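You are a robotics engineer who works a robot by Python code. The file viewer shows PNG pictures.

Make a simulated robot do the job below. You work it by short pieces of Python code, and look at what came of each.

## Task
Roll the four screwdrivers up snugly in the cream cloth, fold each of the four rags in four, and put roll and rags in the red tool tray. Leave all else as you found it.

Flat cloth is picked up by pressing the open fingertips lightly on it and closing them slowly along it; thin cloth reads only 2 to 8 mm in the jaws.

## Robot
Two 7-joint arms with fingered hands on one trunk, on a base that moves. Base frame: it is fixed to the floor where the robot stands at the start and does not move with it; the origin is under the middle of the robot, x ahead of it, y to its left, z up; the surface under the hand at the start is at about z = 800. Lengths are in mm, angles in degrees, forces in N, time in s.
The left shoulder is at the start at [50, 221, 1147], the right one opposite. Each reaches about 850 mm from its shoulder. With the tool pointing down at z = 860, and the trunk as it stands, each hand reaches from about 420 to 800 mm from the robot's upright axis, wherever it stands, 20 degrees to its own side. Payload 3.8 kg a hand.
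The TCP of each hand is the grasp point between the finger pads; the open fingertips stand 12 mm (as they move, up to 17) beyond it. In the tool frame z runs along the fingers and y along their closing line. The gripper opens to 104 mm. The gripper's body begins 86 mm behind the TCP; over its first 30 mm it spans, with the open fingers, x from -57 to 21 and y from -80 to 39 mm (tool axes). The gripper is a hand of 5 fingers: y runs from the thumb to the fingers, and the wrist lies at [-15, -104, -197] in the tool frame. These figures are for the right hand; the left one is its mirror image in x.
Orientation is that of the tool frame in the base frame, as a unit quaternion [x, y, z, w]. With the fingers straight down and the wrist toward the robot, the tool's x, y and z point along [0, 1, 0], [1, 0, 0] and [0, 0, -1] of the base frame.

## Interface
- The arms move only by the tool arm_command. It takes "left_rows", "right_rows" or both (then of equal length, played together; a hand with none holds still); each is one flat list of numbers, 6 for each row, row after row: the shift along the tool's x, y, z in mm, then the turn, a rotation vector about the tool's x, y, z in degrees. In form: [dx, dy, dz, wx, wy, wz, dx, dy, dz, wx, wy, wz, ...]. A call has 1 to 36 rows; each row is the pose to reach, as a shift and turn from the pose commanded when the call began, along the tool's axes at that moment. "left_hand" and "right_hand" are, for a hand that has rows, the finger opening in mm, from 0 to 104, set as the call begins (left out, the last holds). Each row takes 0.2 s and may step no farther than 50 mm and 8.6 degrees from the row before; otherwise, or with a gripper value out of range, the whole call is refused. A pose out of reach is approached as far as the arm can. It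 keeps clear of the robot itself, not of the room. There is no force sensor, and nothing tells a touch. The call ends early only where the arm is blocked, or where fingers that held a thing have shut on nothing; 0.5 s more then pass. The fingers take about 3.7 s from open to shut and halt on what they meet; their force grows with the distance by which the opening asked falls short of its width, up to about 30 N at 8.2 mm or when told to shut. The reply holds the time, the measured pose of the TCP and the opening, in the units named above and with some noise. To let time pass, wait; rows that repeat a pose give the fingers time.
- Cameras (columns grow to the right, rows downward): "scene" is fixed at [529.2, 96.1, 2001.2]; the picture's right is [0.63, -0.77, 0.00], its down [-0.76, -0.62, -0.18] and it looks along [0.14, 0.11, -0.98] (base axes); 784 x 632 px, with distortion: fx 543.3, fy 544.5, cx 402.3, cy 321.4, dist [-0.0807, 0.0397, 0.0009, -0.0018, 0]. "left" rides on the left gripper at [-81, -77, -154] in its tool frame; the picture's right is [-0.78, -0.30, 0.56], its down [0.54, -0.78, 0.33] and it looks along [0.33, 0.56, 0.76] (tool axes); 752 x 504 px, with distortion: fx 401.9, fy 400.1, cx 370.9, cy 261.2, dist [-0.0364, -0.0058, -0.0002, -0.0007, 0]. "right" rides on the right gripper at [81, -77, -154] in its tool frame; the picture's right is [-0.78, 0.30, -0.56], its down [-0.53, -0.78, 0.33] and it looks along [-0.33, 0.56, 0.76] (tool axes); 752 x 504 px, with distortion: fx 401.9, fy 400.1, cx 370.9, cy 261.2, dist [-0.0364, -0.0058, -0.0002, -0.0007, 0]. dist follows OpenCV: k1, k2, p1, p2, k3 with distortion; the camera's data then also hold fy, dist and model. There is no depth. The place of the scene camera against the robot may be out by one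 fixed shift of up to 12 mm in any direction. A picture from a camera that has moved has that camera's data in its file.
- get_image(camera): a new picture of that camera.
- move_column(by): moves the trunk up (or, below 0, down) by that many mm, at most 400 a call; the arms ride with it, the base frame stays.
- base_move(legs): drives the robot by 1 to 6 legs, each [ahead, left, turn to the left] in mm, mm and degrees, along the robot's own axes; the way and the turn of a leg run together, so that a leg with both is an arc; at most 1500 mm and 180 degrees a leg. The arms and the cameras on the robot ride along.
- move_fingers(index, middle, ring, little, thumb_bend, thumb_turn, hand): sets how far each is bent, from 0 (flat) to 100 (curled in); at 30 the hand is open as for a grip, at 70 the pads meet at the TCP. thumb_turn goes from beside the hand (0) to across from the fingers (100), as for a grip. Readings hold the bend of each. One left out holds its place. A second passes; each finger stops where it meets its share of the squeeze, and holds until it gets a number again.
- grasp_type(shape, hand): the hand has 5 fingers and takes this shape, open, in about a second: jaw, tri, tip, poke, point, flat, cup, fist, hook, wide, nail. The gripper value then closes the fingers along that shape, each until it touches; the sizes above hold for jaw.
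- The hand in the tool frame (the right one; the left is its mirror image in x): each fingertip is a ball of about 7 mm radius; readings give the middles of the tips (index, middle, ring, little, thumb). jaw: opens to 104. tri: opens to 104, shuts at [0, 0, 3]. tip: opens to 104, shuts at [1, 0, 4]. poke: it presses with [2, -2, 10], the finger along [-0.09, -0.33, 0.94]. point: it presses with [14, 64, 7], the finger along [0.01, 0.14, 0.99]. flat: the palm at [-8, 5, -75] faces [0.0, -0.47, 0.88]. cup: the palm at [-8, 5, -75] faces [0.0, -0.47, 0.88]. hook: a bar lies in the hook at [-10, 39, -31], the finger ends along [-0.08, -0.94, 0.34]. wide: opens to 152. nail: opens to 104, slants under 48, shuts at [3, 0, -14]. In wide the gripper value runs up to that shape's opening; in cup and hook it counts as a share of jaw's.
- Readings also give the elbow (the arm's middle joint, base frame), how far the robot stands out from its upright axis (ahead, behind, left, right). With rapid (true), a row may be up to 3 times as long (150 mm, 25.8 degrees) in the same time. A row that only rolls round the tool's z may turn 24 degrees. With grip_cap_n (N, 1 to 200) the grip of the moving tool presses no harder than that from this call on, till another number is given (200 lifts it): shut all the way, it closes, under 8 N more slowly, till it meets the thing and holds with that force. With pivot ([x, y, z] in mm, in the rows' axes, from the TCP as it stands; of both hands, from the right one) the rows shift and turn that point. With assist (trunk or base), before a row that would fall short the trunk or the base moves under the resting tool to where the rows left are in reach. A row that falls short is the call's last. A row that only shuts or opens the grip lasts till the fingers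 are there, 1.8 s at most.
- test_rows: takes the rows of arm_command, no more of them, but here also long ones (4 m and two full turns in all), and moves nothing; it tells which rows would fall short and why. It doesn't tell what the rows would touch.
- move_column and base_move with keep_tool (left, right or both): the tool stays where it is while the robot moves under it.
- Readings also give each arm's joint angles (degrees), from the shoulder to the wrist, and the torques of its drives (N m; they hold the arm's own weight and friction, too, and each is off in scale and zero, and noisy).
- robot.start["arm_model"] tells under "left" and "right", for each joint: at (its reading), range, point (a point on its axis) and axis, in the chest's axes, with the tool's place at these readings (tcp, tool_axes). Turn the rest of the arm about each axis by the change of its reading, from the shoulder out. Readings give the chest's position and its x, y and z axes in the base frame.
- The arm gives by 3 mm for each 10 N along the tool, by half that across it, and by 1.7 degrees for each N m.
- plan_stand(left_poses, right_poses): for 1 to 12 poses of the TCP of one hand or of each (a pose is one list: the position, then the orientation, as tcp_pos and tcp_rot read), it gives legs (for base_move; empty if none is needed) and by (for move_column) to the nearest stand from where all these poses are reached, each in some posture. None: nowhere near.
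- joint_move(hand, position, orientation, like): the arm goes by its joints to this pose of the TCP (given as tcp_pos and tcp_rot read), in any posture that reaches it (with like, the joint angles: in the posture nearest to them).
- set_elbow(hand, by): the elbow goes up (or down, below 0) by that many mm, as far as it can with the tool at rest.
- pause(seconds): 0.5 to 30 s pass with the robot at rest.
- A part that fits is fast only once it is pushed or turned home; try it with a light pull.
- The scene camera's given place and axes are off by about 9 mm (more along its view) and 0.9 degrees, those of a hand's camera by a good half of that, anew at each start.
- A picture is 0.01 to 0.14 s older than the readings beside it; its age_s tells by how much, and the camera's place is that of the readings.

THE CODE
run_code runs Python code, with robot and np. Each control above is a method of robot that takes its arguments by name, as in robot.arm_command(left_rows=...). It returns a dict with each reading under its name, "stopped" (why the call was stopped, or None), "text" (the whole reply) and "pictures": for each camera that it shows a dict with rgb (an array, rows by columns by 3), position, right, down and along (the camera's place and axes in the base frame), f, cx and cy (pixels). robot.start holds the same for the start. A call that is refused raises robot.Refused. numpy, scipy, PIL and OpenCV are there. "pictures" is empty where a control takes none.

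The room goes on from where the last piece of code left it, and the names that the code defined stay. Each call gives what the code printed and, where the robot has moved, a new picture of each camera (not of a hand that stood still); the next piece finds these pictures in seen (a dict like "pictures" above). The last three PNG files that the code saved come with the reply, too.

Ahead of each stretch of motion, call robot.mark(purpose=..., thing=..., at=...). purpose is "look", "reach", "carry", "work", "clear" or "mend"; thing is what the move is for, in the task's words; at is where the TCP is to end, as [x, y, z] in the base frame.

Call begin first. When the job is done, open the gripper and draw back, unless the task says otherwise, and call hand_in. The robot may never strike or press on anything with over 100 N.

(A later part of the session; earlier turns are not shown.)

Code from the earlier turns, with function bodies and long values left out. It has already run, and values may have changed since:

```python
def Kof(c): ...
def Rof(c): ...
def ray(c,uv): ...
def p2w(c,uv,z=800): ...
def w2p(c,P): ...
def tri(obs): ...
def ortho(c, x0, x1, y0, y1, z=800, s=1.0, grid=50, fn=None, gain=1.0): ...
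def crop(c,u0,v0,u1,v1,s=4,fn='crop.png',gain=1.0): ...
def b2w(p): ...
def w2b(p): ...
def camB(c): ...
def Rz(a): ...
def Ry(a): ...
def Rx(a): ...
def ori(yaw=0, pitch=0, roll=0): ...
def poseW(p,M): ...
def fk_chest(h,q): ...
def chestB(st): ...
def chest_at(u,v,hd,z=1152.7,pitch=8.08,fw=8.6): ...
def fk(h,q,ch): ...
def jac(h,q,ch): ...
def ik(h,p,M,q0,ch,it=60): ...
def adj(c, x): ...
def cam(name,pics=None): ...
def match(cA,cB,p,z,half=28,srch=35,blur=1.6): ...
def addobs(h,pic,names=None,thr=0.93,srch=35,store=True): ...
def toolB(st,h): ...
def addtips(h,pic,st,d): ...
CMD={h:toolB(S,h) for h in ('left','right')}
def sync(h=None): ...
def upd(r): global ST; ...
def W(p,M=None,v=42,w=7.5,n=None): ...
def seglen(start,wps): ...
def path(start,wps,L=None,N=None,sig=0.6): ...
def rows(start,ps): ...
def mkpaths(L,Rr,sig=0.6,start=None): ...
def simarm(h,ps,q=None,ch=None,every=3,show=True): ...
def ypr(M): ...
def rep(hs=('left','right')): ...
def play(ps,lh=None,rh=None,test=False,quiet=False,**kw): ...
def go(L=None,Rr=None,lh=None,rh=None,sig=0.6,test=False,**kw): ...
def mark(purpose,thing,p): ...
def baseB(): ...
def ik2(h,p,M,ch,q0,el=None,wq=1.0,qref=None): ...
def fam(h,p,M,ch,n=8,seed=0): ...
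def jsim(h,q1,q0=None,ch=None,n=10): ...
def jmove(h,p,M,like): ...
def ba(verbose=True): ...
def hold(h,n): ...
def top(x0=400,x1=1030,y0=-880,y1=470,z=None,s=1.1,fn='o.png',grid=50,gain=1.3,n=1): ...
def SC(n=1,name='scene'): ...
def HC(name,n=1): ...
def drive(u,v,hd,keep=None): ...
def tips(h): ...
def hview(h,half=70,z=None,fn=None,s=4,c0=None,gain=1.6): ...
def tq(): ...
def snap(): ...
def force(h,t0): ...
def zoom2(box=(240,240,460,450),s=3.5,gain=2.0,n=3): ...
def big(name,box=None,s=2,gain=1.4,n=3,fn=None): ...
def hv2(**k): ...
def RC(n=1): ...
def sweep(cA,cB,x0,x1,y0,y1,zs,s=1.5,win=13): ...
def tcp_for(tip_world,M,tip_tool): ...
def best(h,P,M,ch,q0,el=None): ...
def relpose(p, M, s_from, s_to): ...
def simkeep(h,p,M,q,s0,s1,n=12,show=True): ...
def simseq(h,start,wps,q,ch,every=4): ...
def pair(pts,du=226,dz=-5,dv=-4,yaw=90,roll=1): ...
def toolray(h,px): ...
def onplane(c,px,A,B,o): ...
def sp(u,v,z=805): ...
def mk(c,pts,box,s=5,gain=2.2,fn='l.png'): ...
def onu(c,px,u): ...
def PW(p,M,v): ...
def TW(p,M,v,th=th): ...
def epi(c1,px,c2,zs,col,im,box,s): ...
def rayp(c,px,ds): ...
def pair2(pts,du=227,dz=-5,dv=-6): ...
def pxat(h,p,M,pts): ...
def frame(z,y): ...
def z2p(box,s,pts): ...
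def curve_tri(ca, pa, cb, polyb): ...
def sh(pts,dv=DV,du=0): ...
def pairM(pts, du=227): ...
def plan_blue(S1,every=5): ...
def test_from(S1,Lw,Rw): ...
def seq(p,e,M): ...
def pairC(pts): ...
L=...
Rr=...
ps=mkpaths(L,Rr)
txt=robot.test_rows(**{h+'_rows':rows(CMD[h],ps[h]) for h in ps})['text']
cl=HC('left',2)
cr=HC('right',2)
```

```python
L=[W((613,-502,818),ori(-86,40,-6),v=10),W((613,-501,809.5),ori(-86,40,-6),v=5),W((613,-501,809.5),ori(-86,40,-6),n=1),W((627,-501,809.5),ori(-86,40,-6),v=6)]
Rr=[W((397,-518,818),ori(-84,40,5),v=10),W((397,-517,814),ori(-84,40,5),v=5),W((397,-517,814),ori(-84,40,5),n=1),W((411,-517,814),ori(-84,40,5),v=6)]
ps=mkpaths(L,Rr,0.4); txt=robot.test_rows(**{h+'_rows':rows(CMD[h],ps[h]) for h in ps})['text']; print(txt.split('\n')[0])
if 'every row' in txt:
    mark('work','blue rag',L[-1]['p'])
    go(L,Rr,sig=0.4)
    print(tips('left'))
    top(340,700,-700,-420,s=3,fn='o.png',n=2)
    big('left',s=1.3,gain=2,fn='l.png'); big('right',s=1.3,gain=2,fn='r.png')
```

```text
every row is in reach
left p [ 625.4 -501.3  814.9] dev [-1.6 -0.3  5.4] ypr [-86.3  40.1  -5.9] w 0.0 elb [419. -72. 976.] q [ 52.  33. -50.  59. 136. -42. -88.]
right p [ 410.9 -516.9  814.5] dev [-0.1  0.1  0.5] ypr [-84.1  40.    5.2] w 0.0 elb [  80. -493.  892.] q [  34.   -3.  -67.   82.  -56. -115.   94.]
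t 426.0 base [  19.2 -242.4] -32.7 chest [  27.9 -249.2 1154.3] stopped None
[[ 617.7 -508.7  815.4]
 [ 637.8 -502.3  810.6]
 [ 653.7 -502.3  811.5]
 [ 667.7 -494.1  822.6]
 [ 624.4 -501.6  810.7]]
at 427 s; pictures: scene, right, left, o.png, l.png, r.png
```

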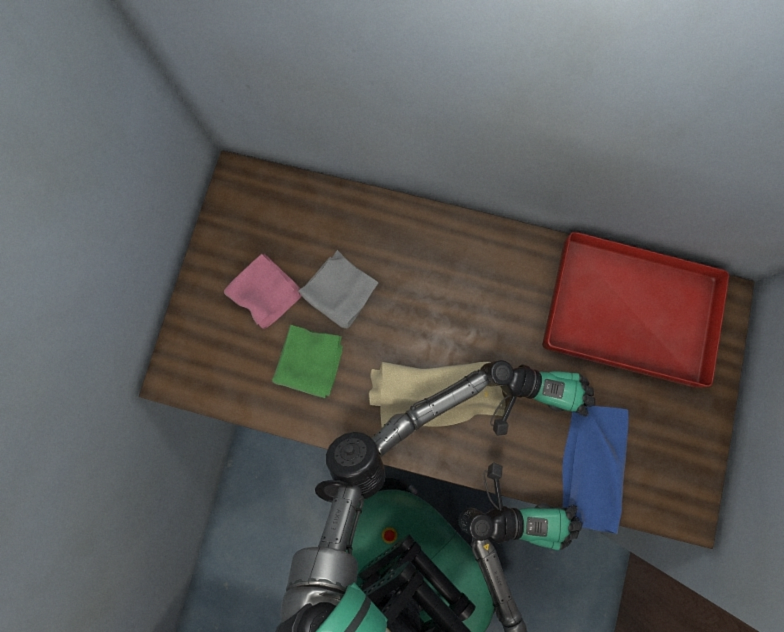

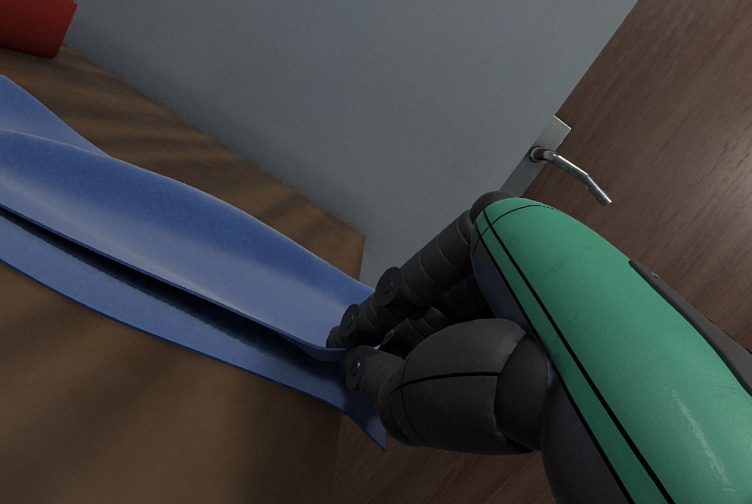

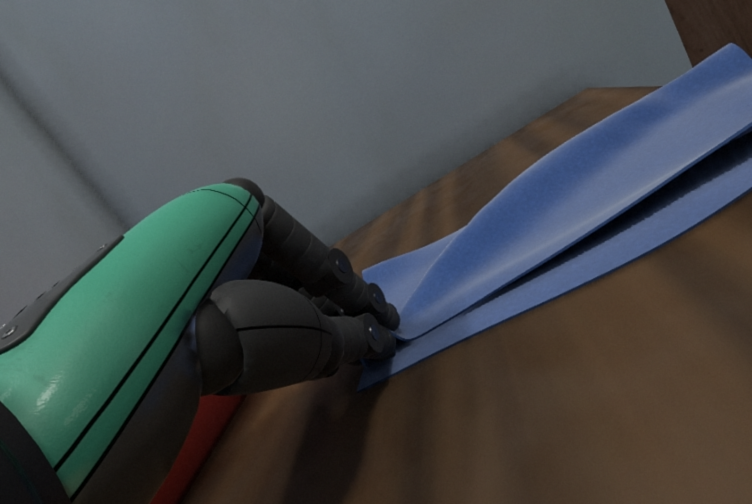

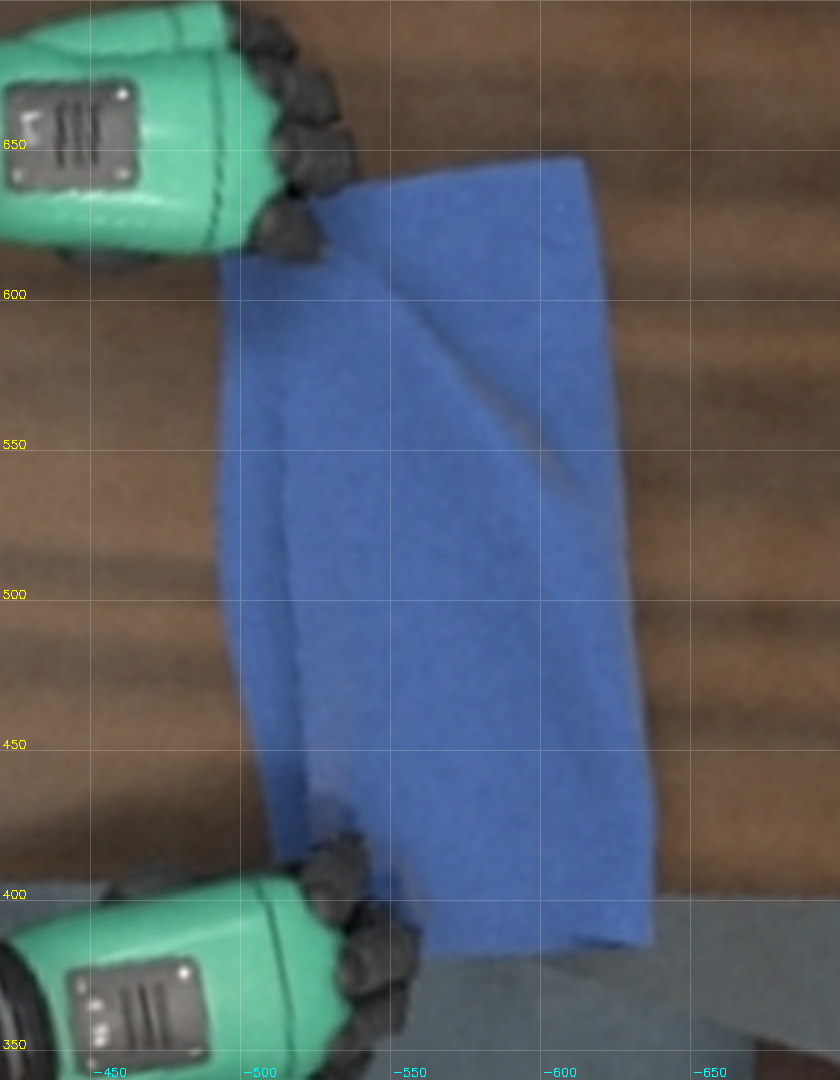

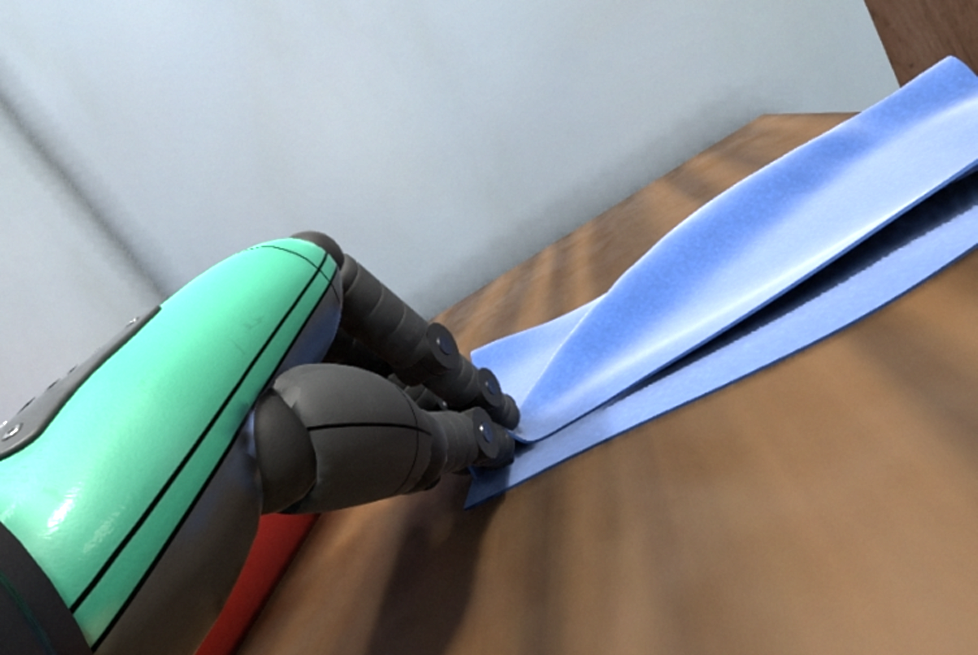

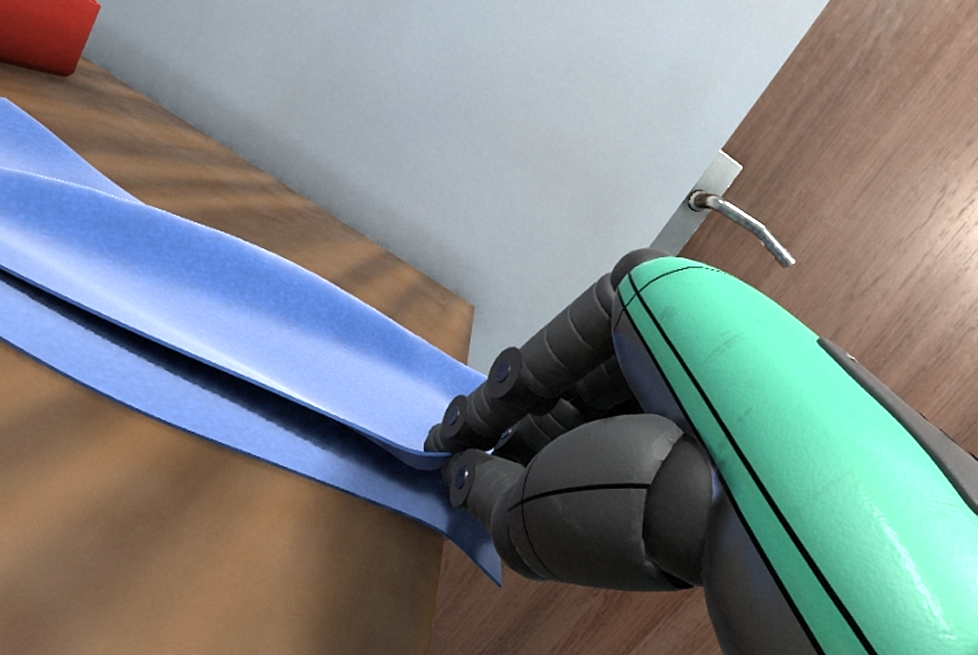

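```python
cl=HC('left',2); print(p2w(cl,np.array([[357,391],[362,364]],float),801))
L=[W((627,-501,820),ori(-86,40,-6),n=2),W((635,-492,820),ori(-86,40,-6),v=7)]
Rr=[W((411,-517,816),ori(-84,40,5),n=2),W((410,-511,816),ori(-84,40,5),v=7)]
go(L,Rr,sig=0.4)
top(340,700,-700,-420,s=3,fn='o.png',n=2)
```

```text
[[ 640.8 -486.1  801. ]
 [ 641.8 -506.4  801. ]]
left p [ 634.2 -492.   820.5] dev [-0.8 -0.   0.5] ypr [-86.2  39.8  -5.9] w 0.0 elb [423. -65. 983.] q [ 53.  35. -51.  59. 138. -42. -88.]
right p [ 412.  -511.4  816.5] dev [ 2.  -0.4  0.5] ypr [-83.9  39.9   5.2] w 0.0 elb [  82. -490.  893.] q [  34.   -4.  -67.   82.  -56. -115.   94.]
t 431.6 base [  19.2 -242.4] -32.7 chest [  28.9 -249.6 1153.9] stopped None
at 432 s; pictures: scene, right, left, o.png
```

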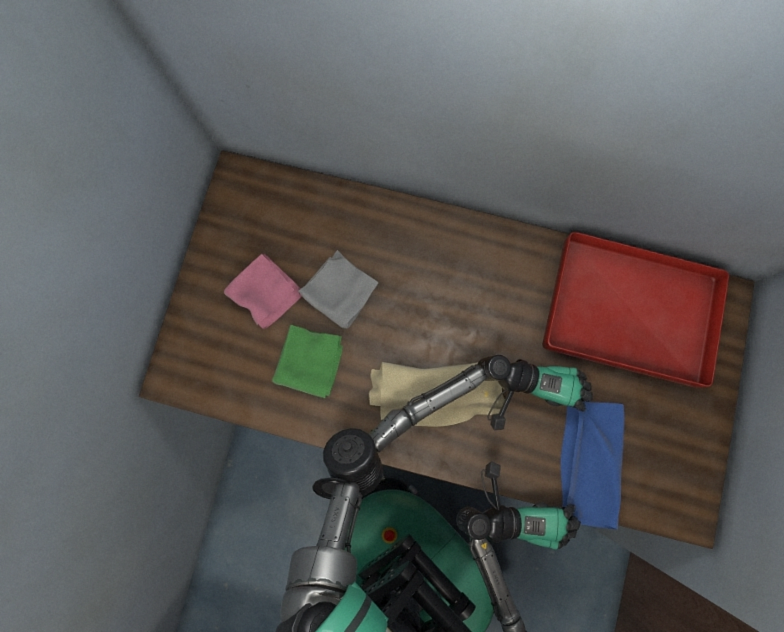

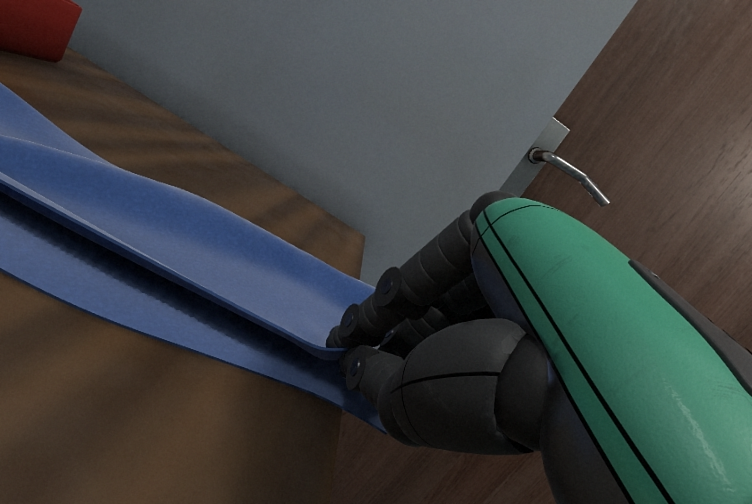

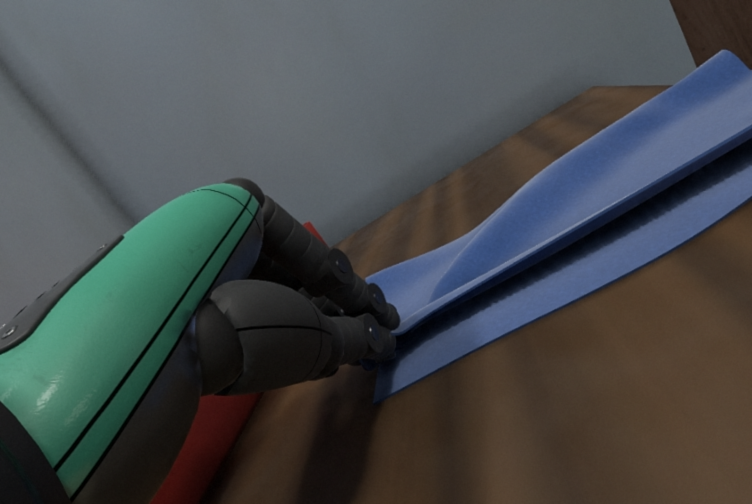

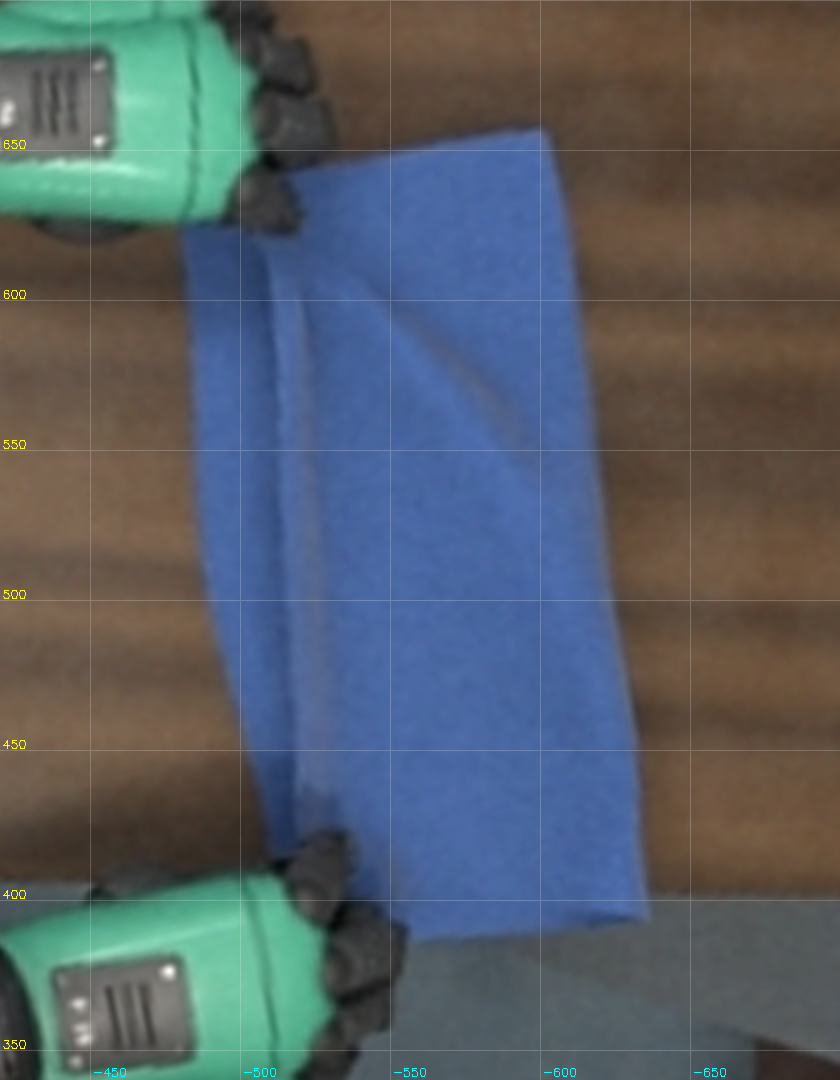

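```python
L=[W((634,-492,829),ori(-86,40,-6),n=4),W((636,-462,843),ori(-86,40,-6),v=12),W((640,-440,890),ori(-80,38,-4),v=25)]
Rr=[W((410,-511,825),ori(-84,40,5),n=4),W((406,-485,838),ori(-78,40,5),v=12),W((385,-478,842),ori(-62,40,4),v=25)]
ps=mkpaths(L,Rr,0.5); txt=robot.test_rows(**{h+'_rows':rows(CMD[h],ps[h]) for h in ps})['text']; print(txt.split('\n')[0])
if 'every row' in txt:
    mark('clear','blue rag',L[-1]['p'])
    go(L,Rr,lh=24,rh=26,sig=0.5)
    top(340,700,-700,-420,s=3,fn='o.png',n=2)
```

```text
every row is in reach
left p [ 639.6 -440.2  890.6] dev [-0.4 -0.2  0.6] ypr [-80.1  38.2  -4. ] w 25.2 elb [ 425.   18. 1021.] q [ 52.  53. -52.  83. 133. -29. -70.]
right p [ 385.6 -477.9  842.2] dev [0.6 0.1 0.2] ypr [-62.1  39.8   4.2] w 25.5 elb [  17. -521.  872.] q [  25.    8.  -71.  107.  -60. -104.   82.]
t 434.3 base [  19.2 -242.4] -32.7 chest [  29.  -249.6 1153.8] stopped None
at 434 s; pictures: scene, right, left, o.png
```

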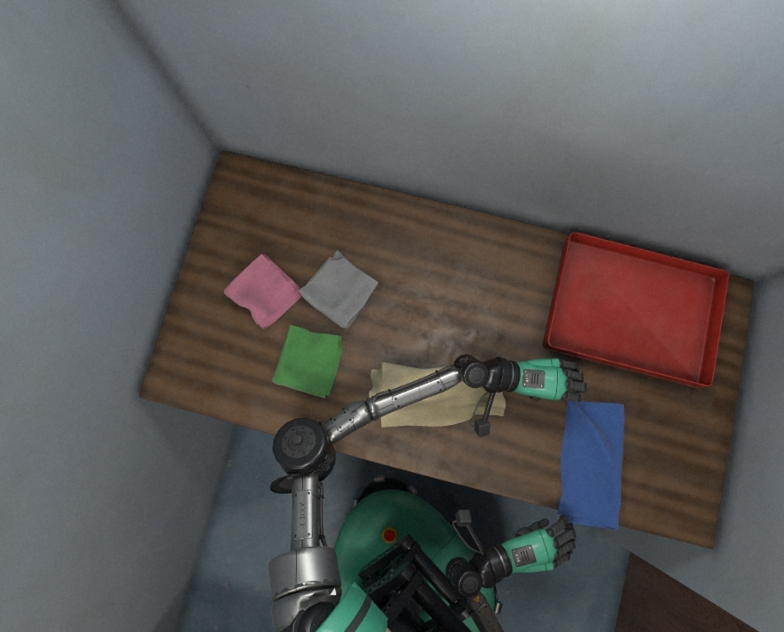

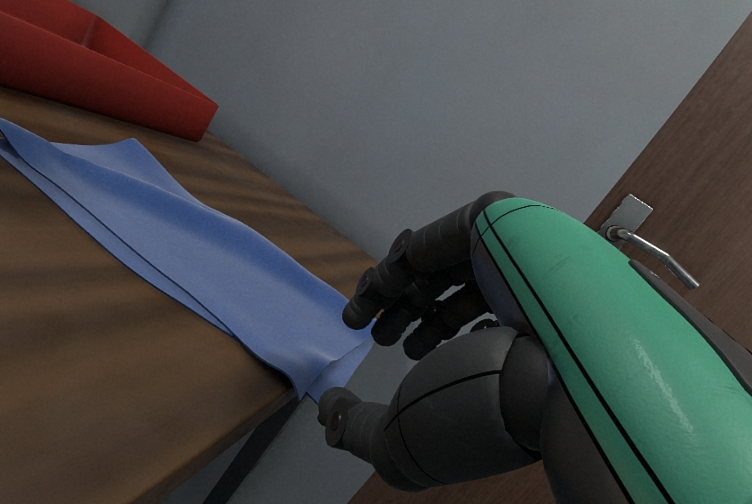

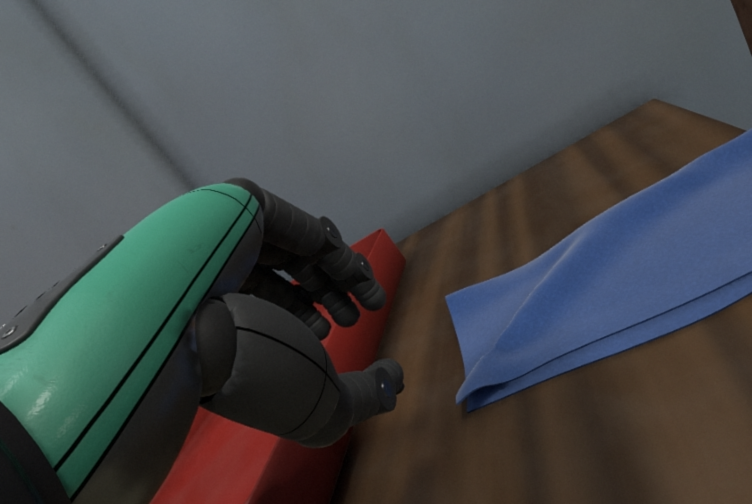

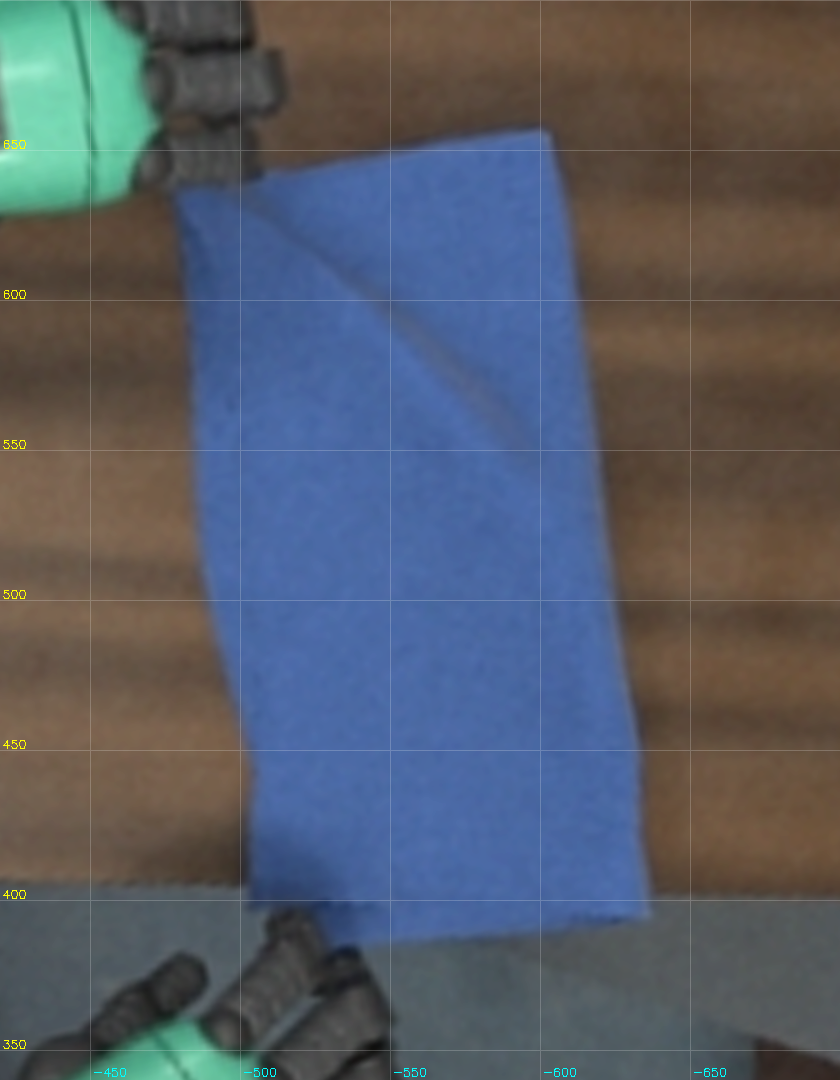

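```python
Mq=ori(5,52,0)
Rr=[W((362,-505,838),ori(-35,44,2),v=22),W((360,-545,815),ori(-5,50,0),v=22),W((374,-555,799),Mq,v=14)]
ps=mkpaths(None,Rr); txt=robot.test_rows(**{h+'_rows':rows(CMD[h],ps[h]) for h in ps})['text']; print(txt.split('\n')[0])
simarm('right',ps['right'])
if 'every row' in txt:
    mark('reach','blue rag near end',Rr[-1]['p'])
    go(None,Rr,rh=42)
    top(340,700,-700,-420,s=3,fn='o.png',n=2)
    cr=HC('right',2); mk(cr,[],(130,180,520,460),s=3,gain=2.4,fn='r.png'); big('left',s=1.3,gain=2,fn='l.png')
```

```text
every row is in reach
right 0 [ 381.6 -482.   841.4] q [  25.   12.  -72.  110.  -59. -101.   81.] err 0.0 0.0 elb [   4. -536.  873.] wr [ 248. -321.  922.]
right 3 [ 364.6 -502.9  837.9] q [ 26.  33. -74. 124. -54. -82.  85.] err 0.0 0.0 elb [ -58. -617.  903.] wr [ 183. -393.  908.]
right 6 [ 360.8 -529.7  823.8] q [ 29.  52. -76. 125. -58. -56. 100.] err 0.0 0.0 elb [-105. -679.  962.] wr [ 148. -486.  879.]
right 9 [ 369.7 -551.9  803.9] q [ 34.  59. -76. 114. -84. -34. 131.] err 0.1 0.0 elb [-115. -699.  994.] wr [ 151. -574.  845.]
right 10 [ 374. -555.  799.] q [ 36.  59. -77. 111. -92. -32. 140.] err 0.0 0.0 elb [-111. -701.  995.] wr [ 156. -589.  838.]
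right p [ 373.8 -554.7  799.4] dev [-0.2  0.3  0.4] ypr [ 5.3 52.  -0.2] w 40.5 elb [-112. -700.  993.] q [ 34.  58. -75. 112. -92. -31. 140.]
t 437.5 base [  19.2 -242.4] -32.7 chest [  28.9 -249.8 1153.6] stopped None
at 438 s; pictures: scene, right, o.png, r.png, l.png
```

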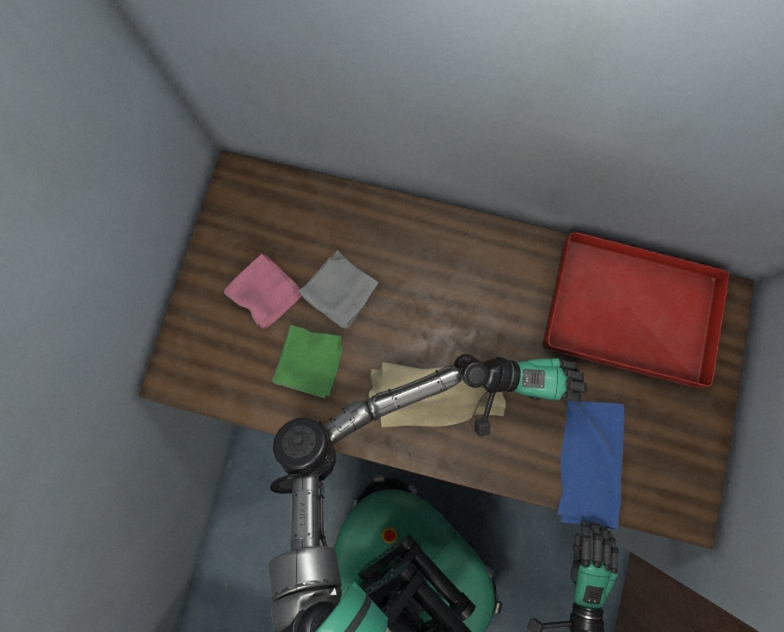

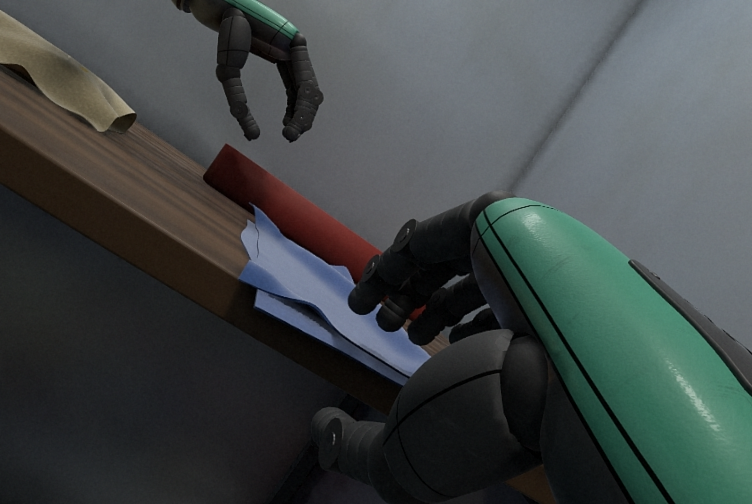

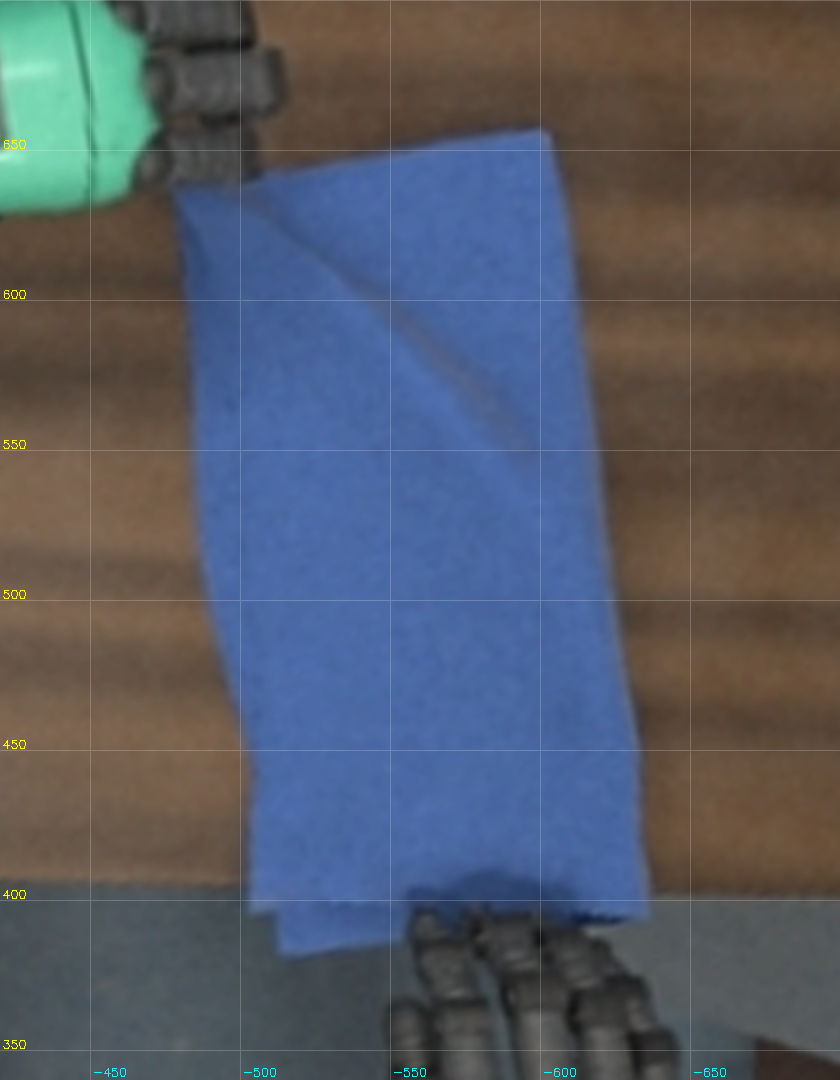

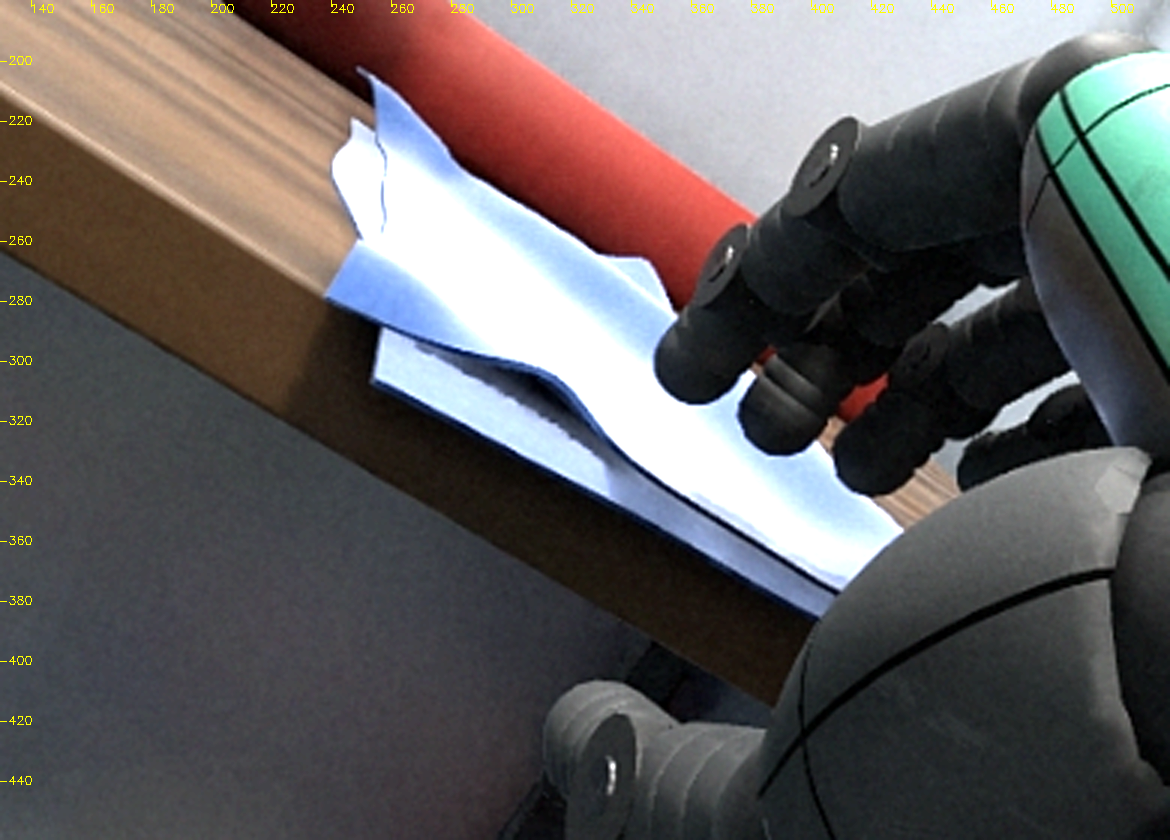

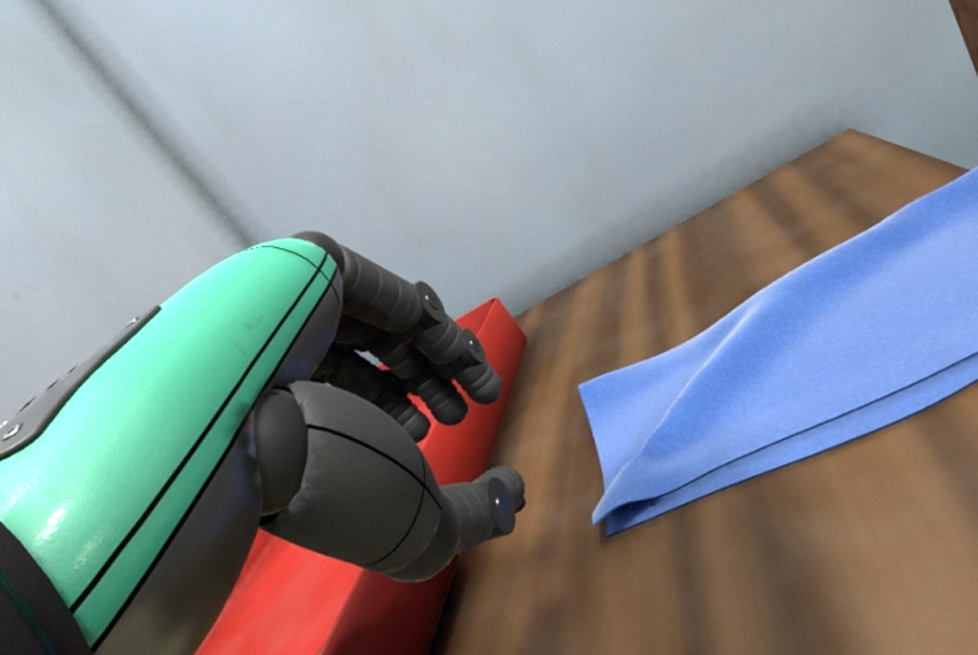

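```python
Mq=ori(6,52,0)
Rr=[W((392,-554,795),Mq,v=12),W((393,-554,783.5),Mq,v=6),W((393,-554,783.5),Mq,n=1),W((382,-555,783.5),Mq,v=6)]
mark('reach','blue rag near end',(390,-554,804.5))
go(None,Rr,sig=0.4); print(tips('right'))
top(340,700,-700,-420,s=3,fn='o.png',n=2)
cr=HC('right',2); mk(cr,[],(130,180,520,460),s=3,gain=2.0,fn='r.png');
```

```text
right p [ 382.  -554.4  784.3] dev [-0.   0.6  0.8] ypr [ 5.9 52.  -0.1] w 40.8 elb [-102. -696.  985.] q [ 35.  56. -76. 107. -96. -31. 144.]
t 439.4 base [  19.2 -242.4] -32.7 chest [  28.9 -249.8 1153.6] stopped None
[[ 401.7 -546.9  804. ]
 [ 404.  -564.   804.3]
 [ 403.1 -580.8  806.7]
 [ 395.5 -595.2  815.9]
 [ 366.7 -555.8  760.1]]
at 440 s; pictures: scene, right, o.png, r.png
```

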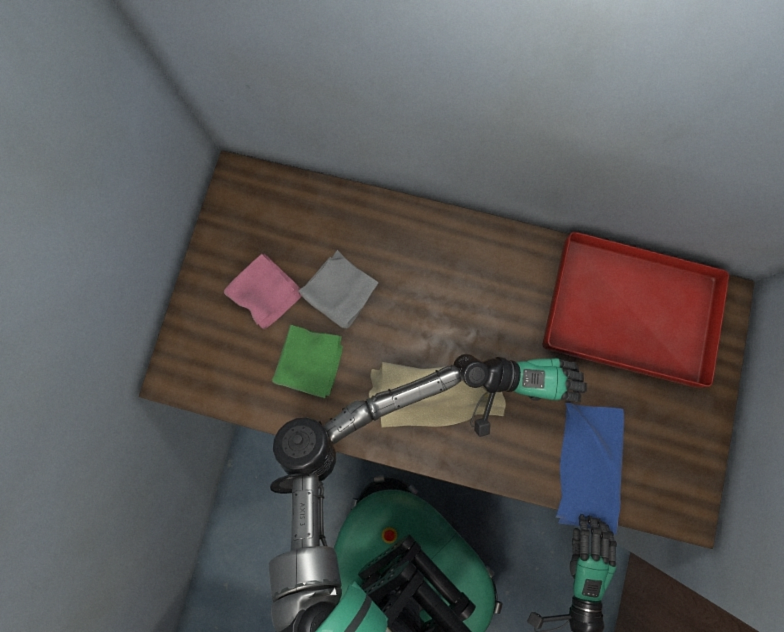

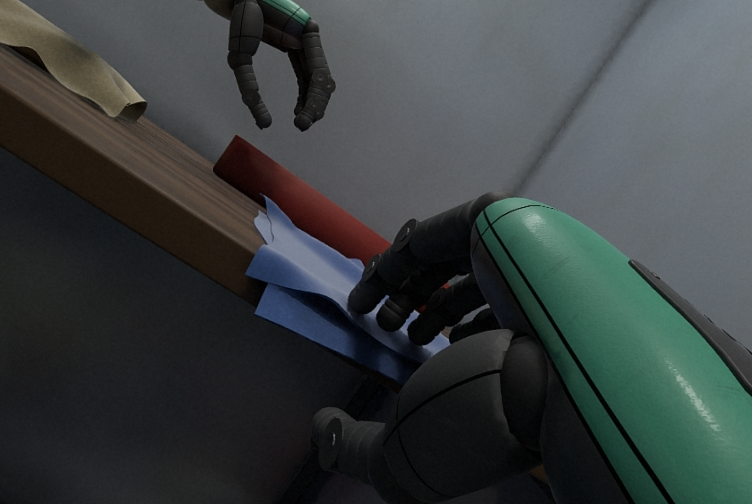

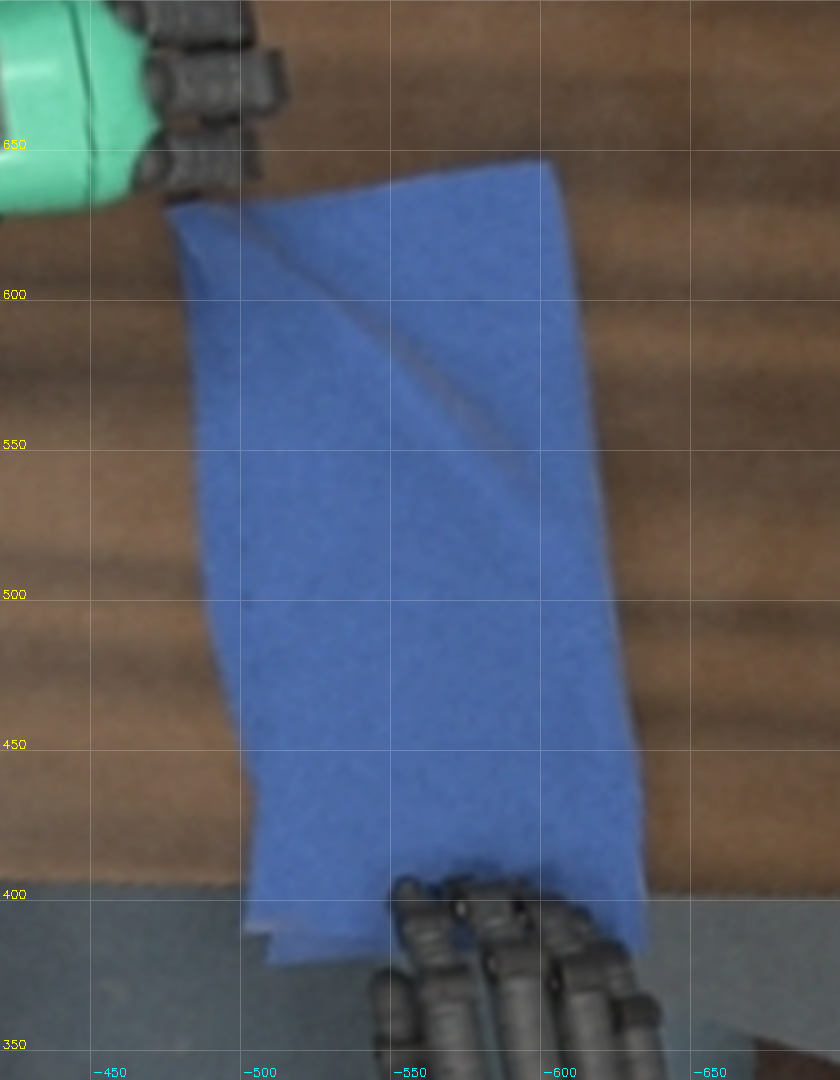

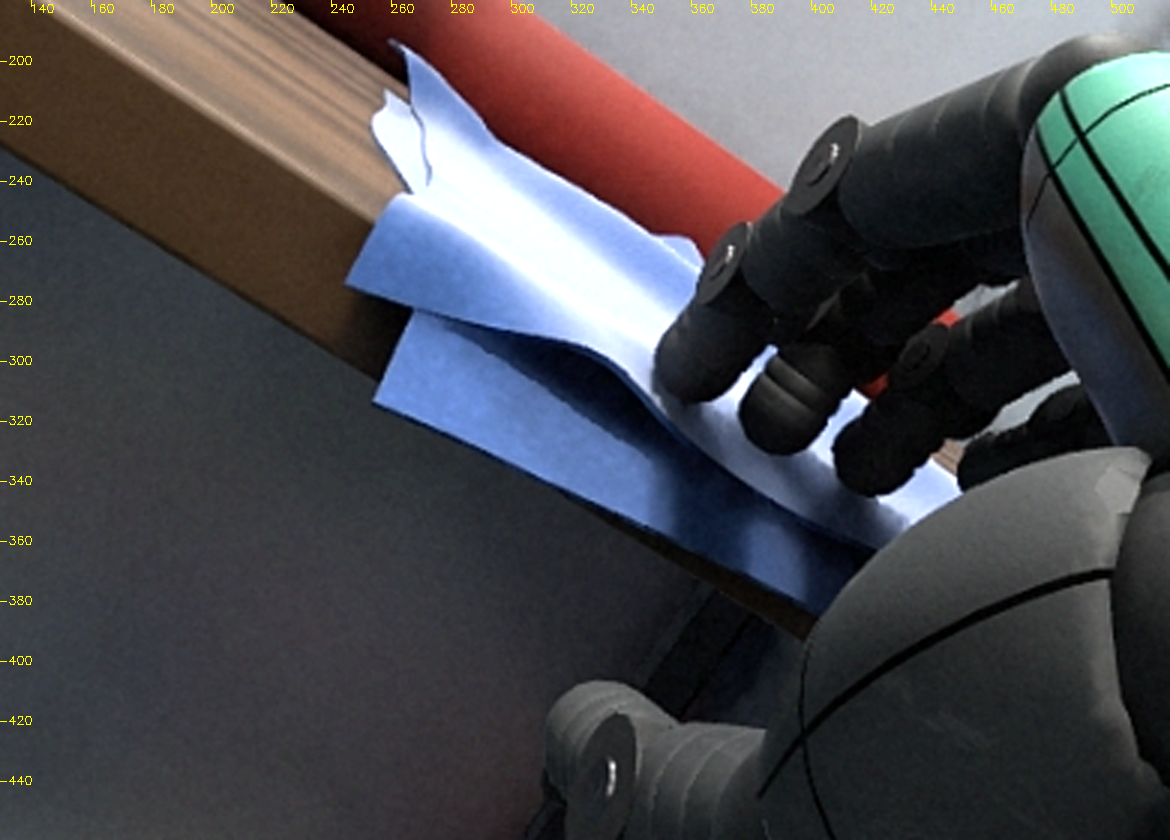

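```python
go(None,[W((383,-555,790),Mq,n=1),W((401,-554,790),Mq,n=2)],sig=0.3,quiet=True)
go(None,seq(CMD['right'][0],np.array([391,-554,805]),Mq)[:-1]+[W((391,-554,805),Mq,n=2)],rh=0,sig=0,grip_cap_n=25); print(tips('right'))
top(340,700,-700,-420,s=3,fn='o.png',n=2)
cr=HC('right',2); mk(cr,[],(130,180,520,460),s=3,gain=2.0,fn='r.png');
```

```text
right p [ 391.5 -554.6  805. ] dev [ 0.5 -0.6  0. ] ypr [ 5.8 51.9 -0.1] w 0.0 elb [-100. -701.  991.] q [ 37.  57. -76. 110. -90. -29. 139.]
t 442.9 base [  19.2 -242.4] -32.7 chest [  29.3 -249.9 1153.5] stopped None
[[ 397.8 -546.4  805.7]
 [ 397.4 -565.3  805.4]
 [ 394.1 -582.3  804.4]
 [ 387.7 -597.   813. ]
 [ 390.4 -555.1  797.5]]
at 443 s; pictures: scene, right, o.png, r.png
```

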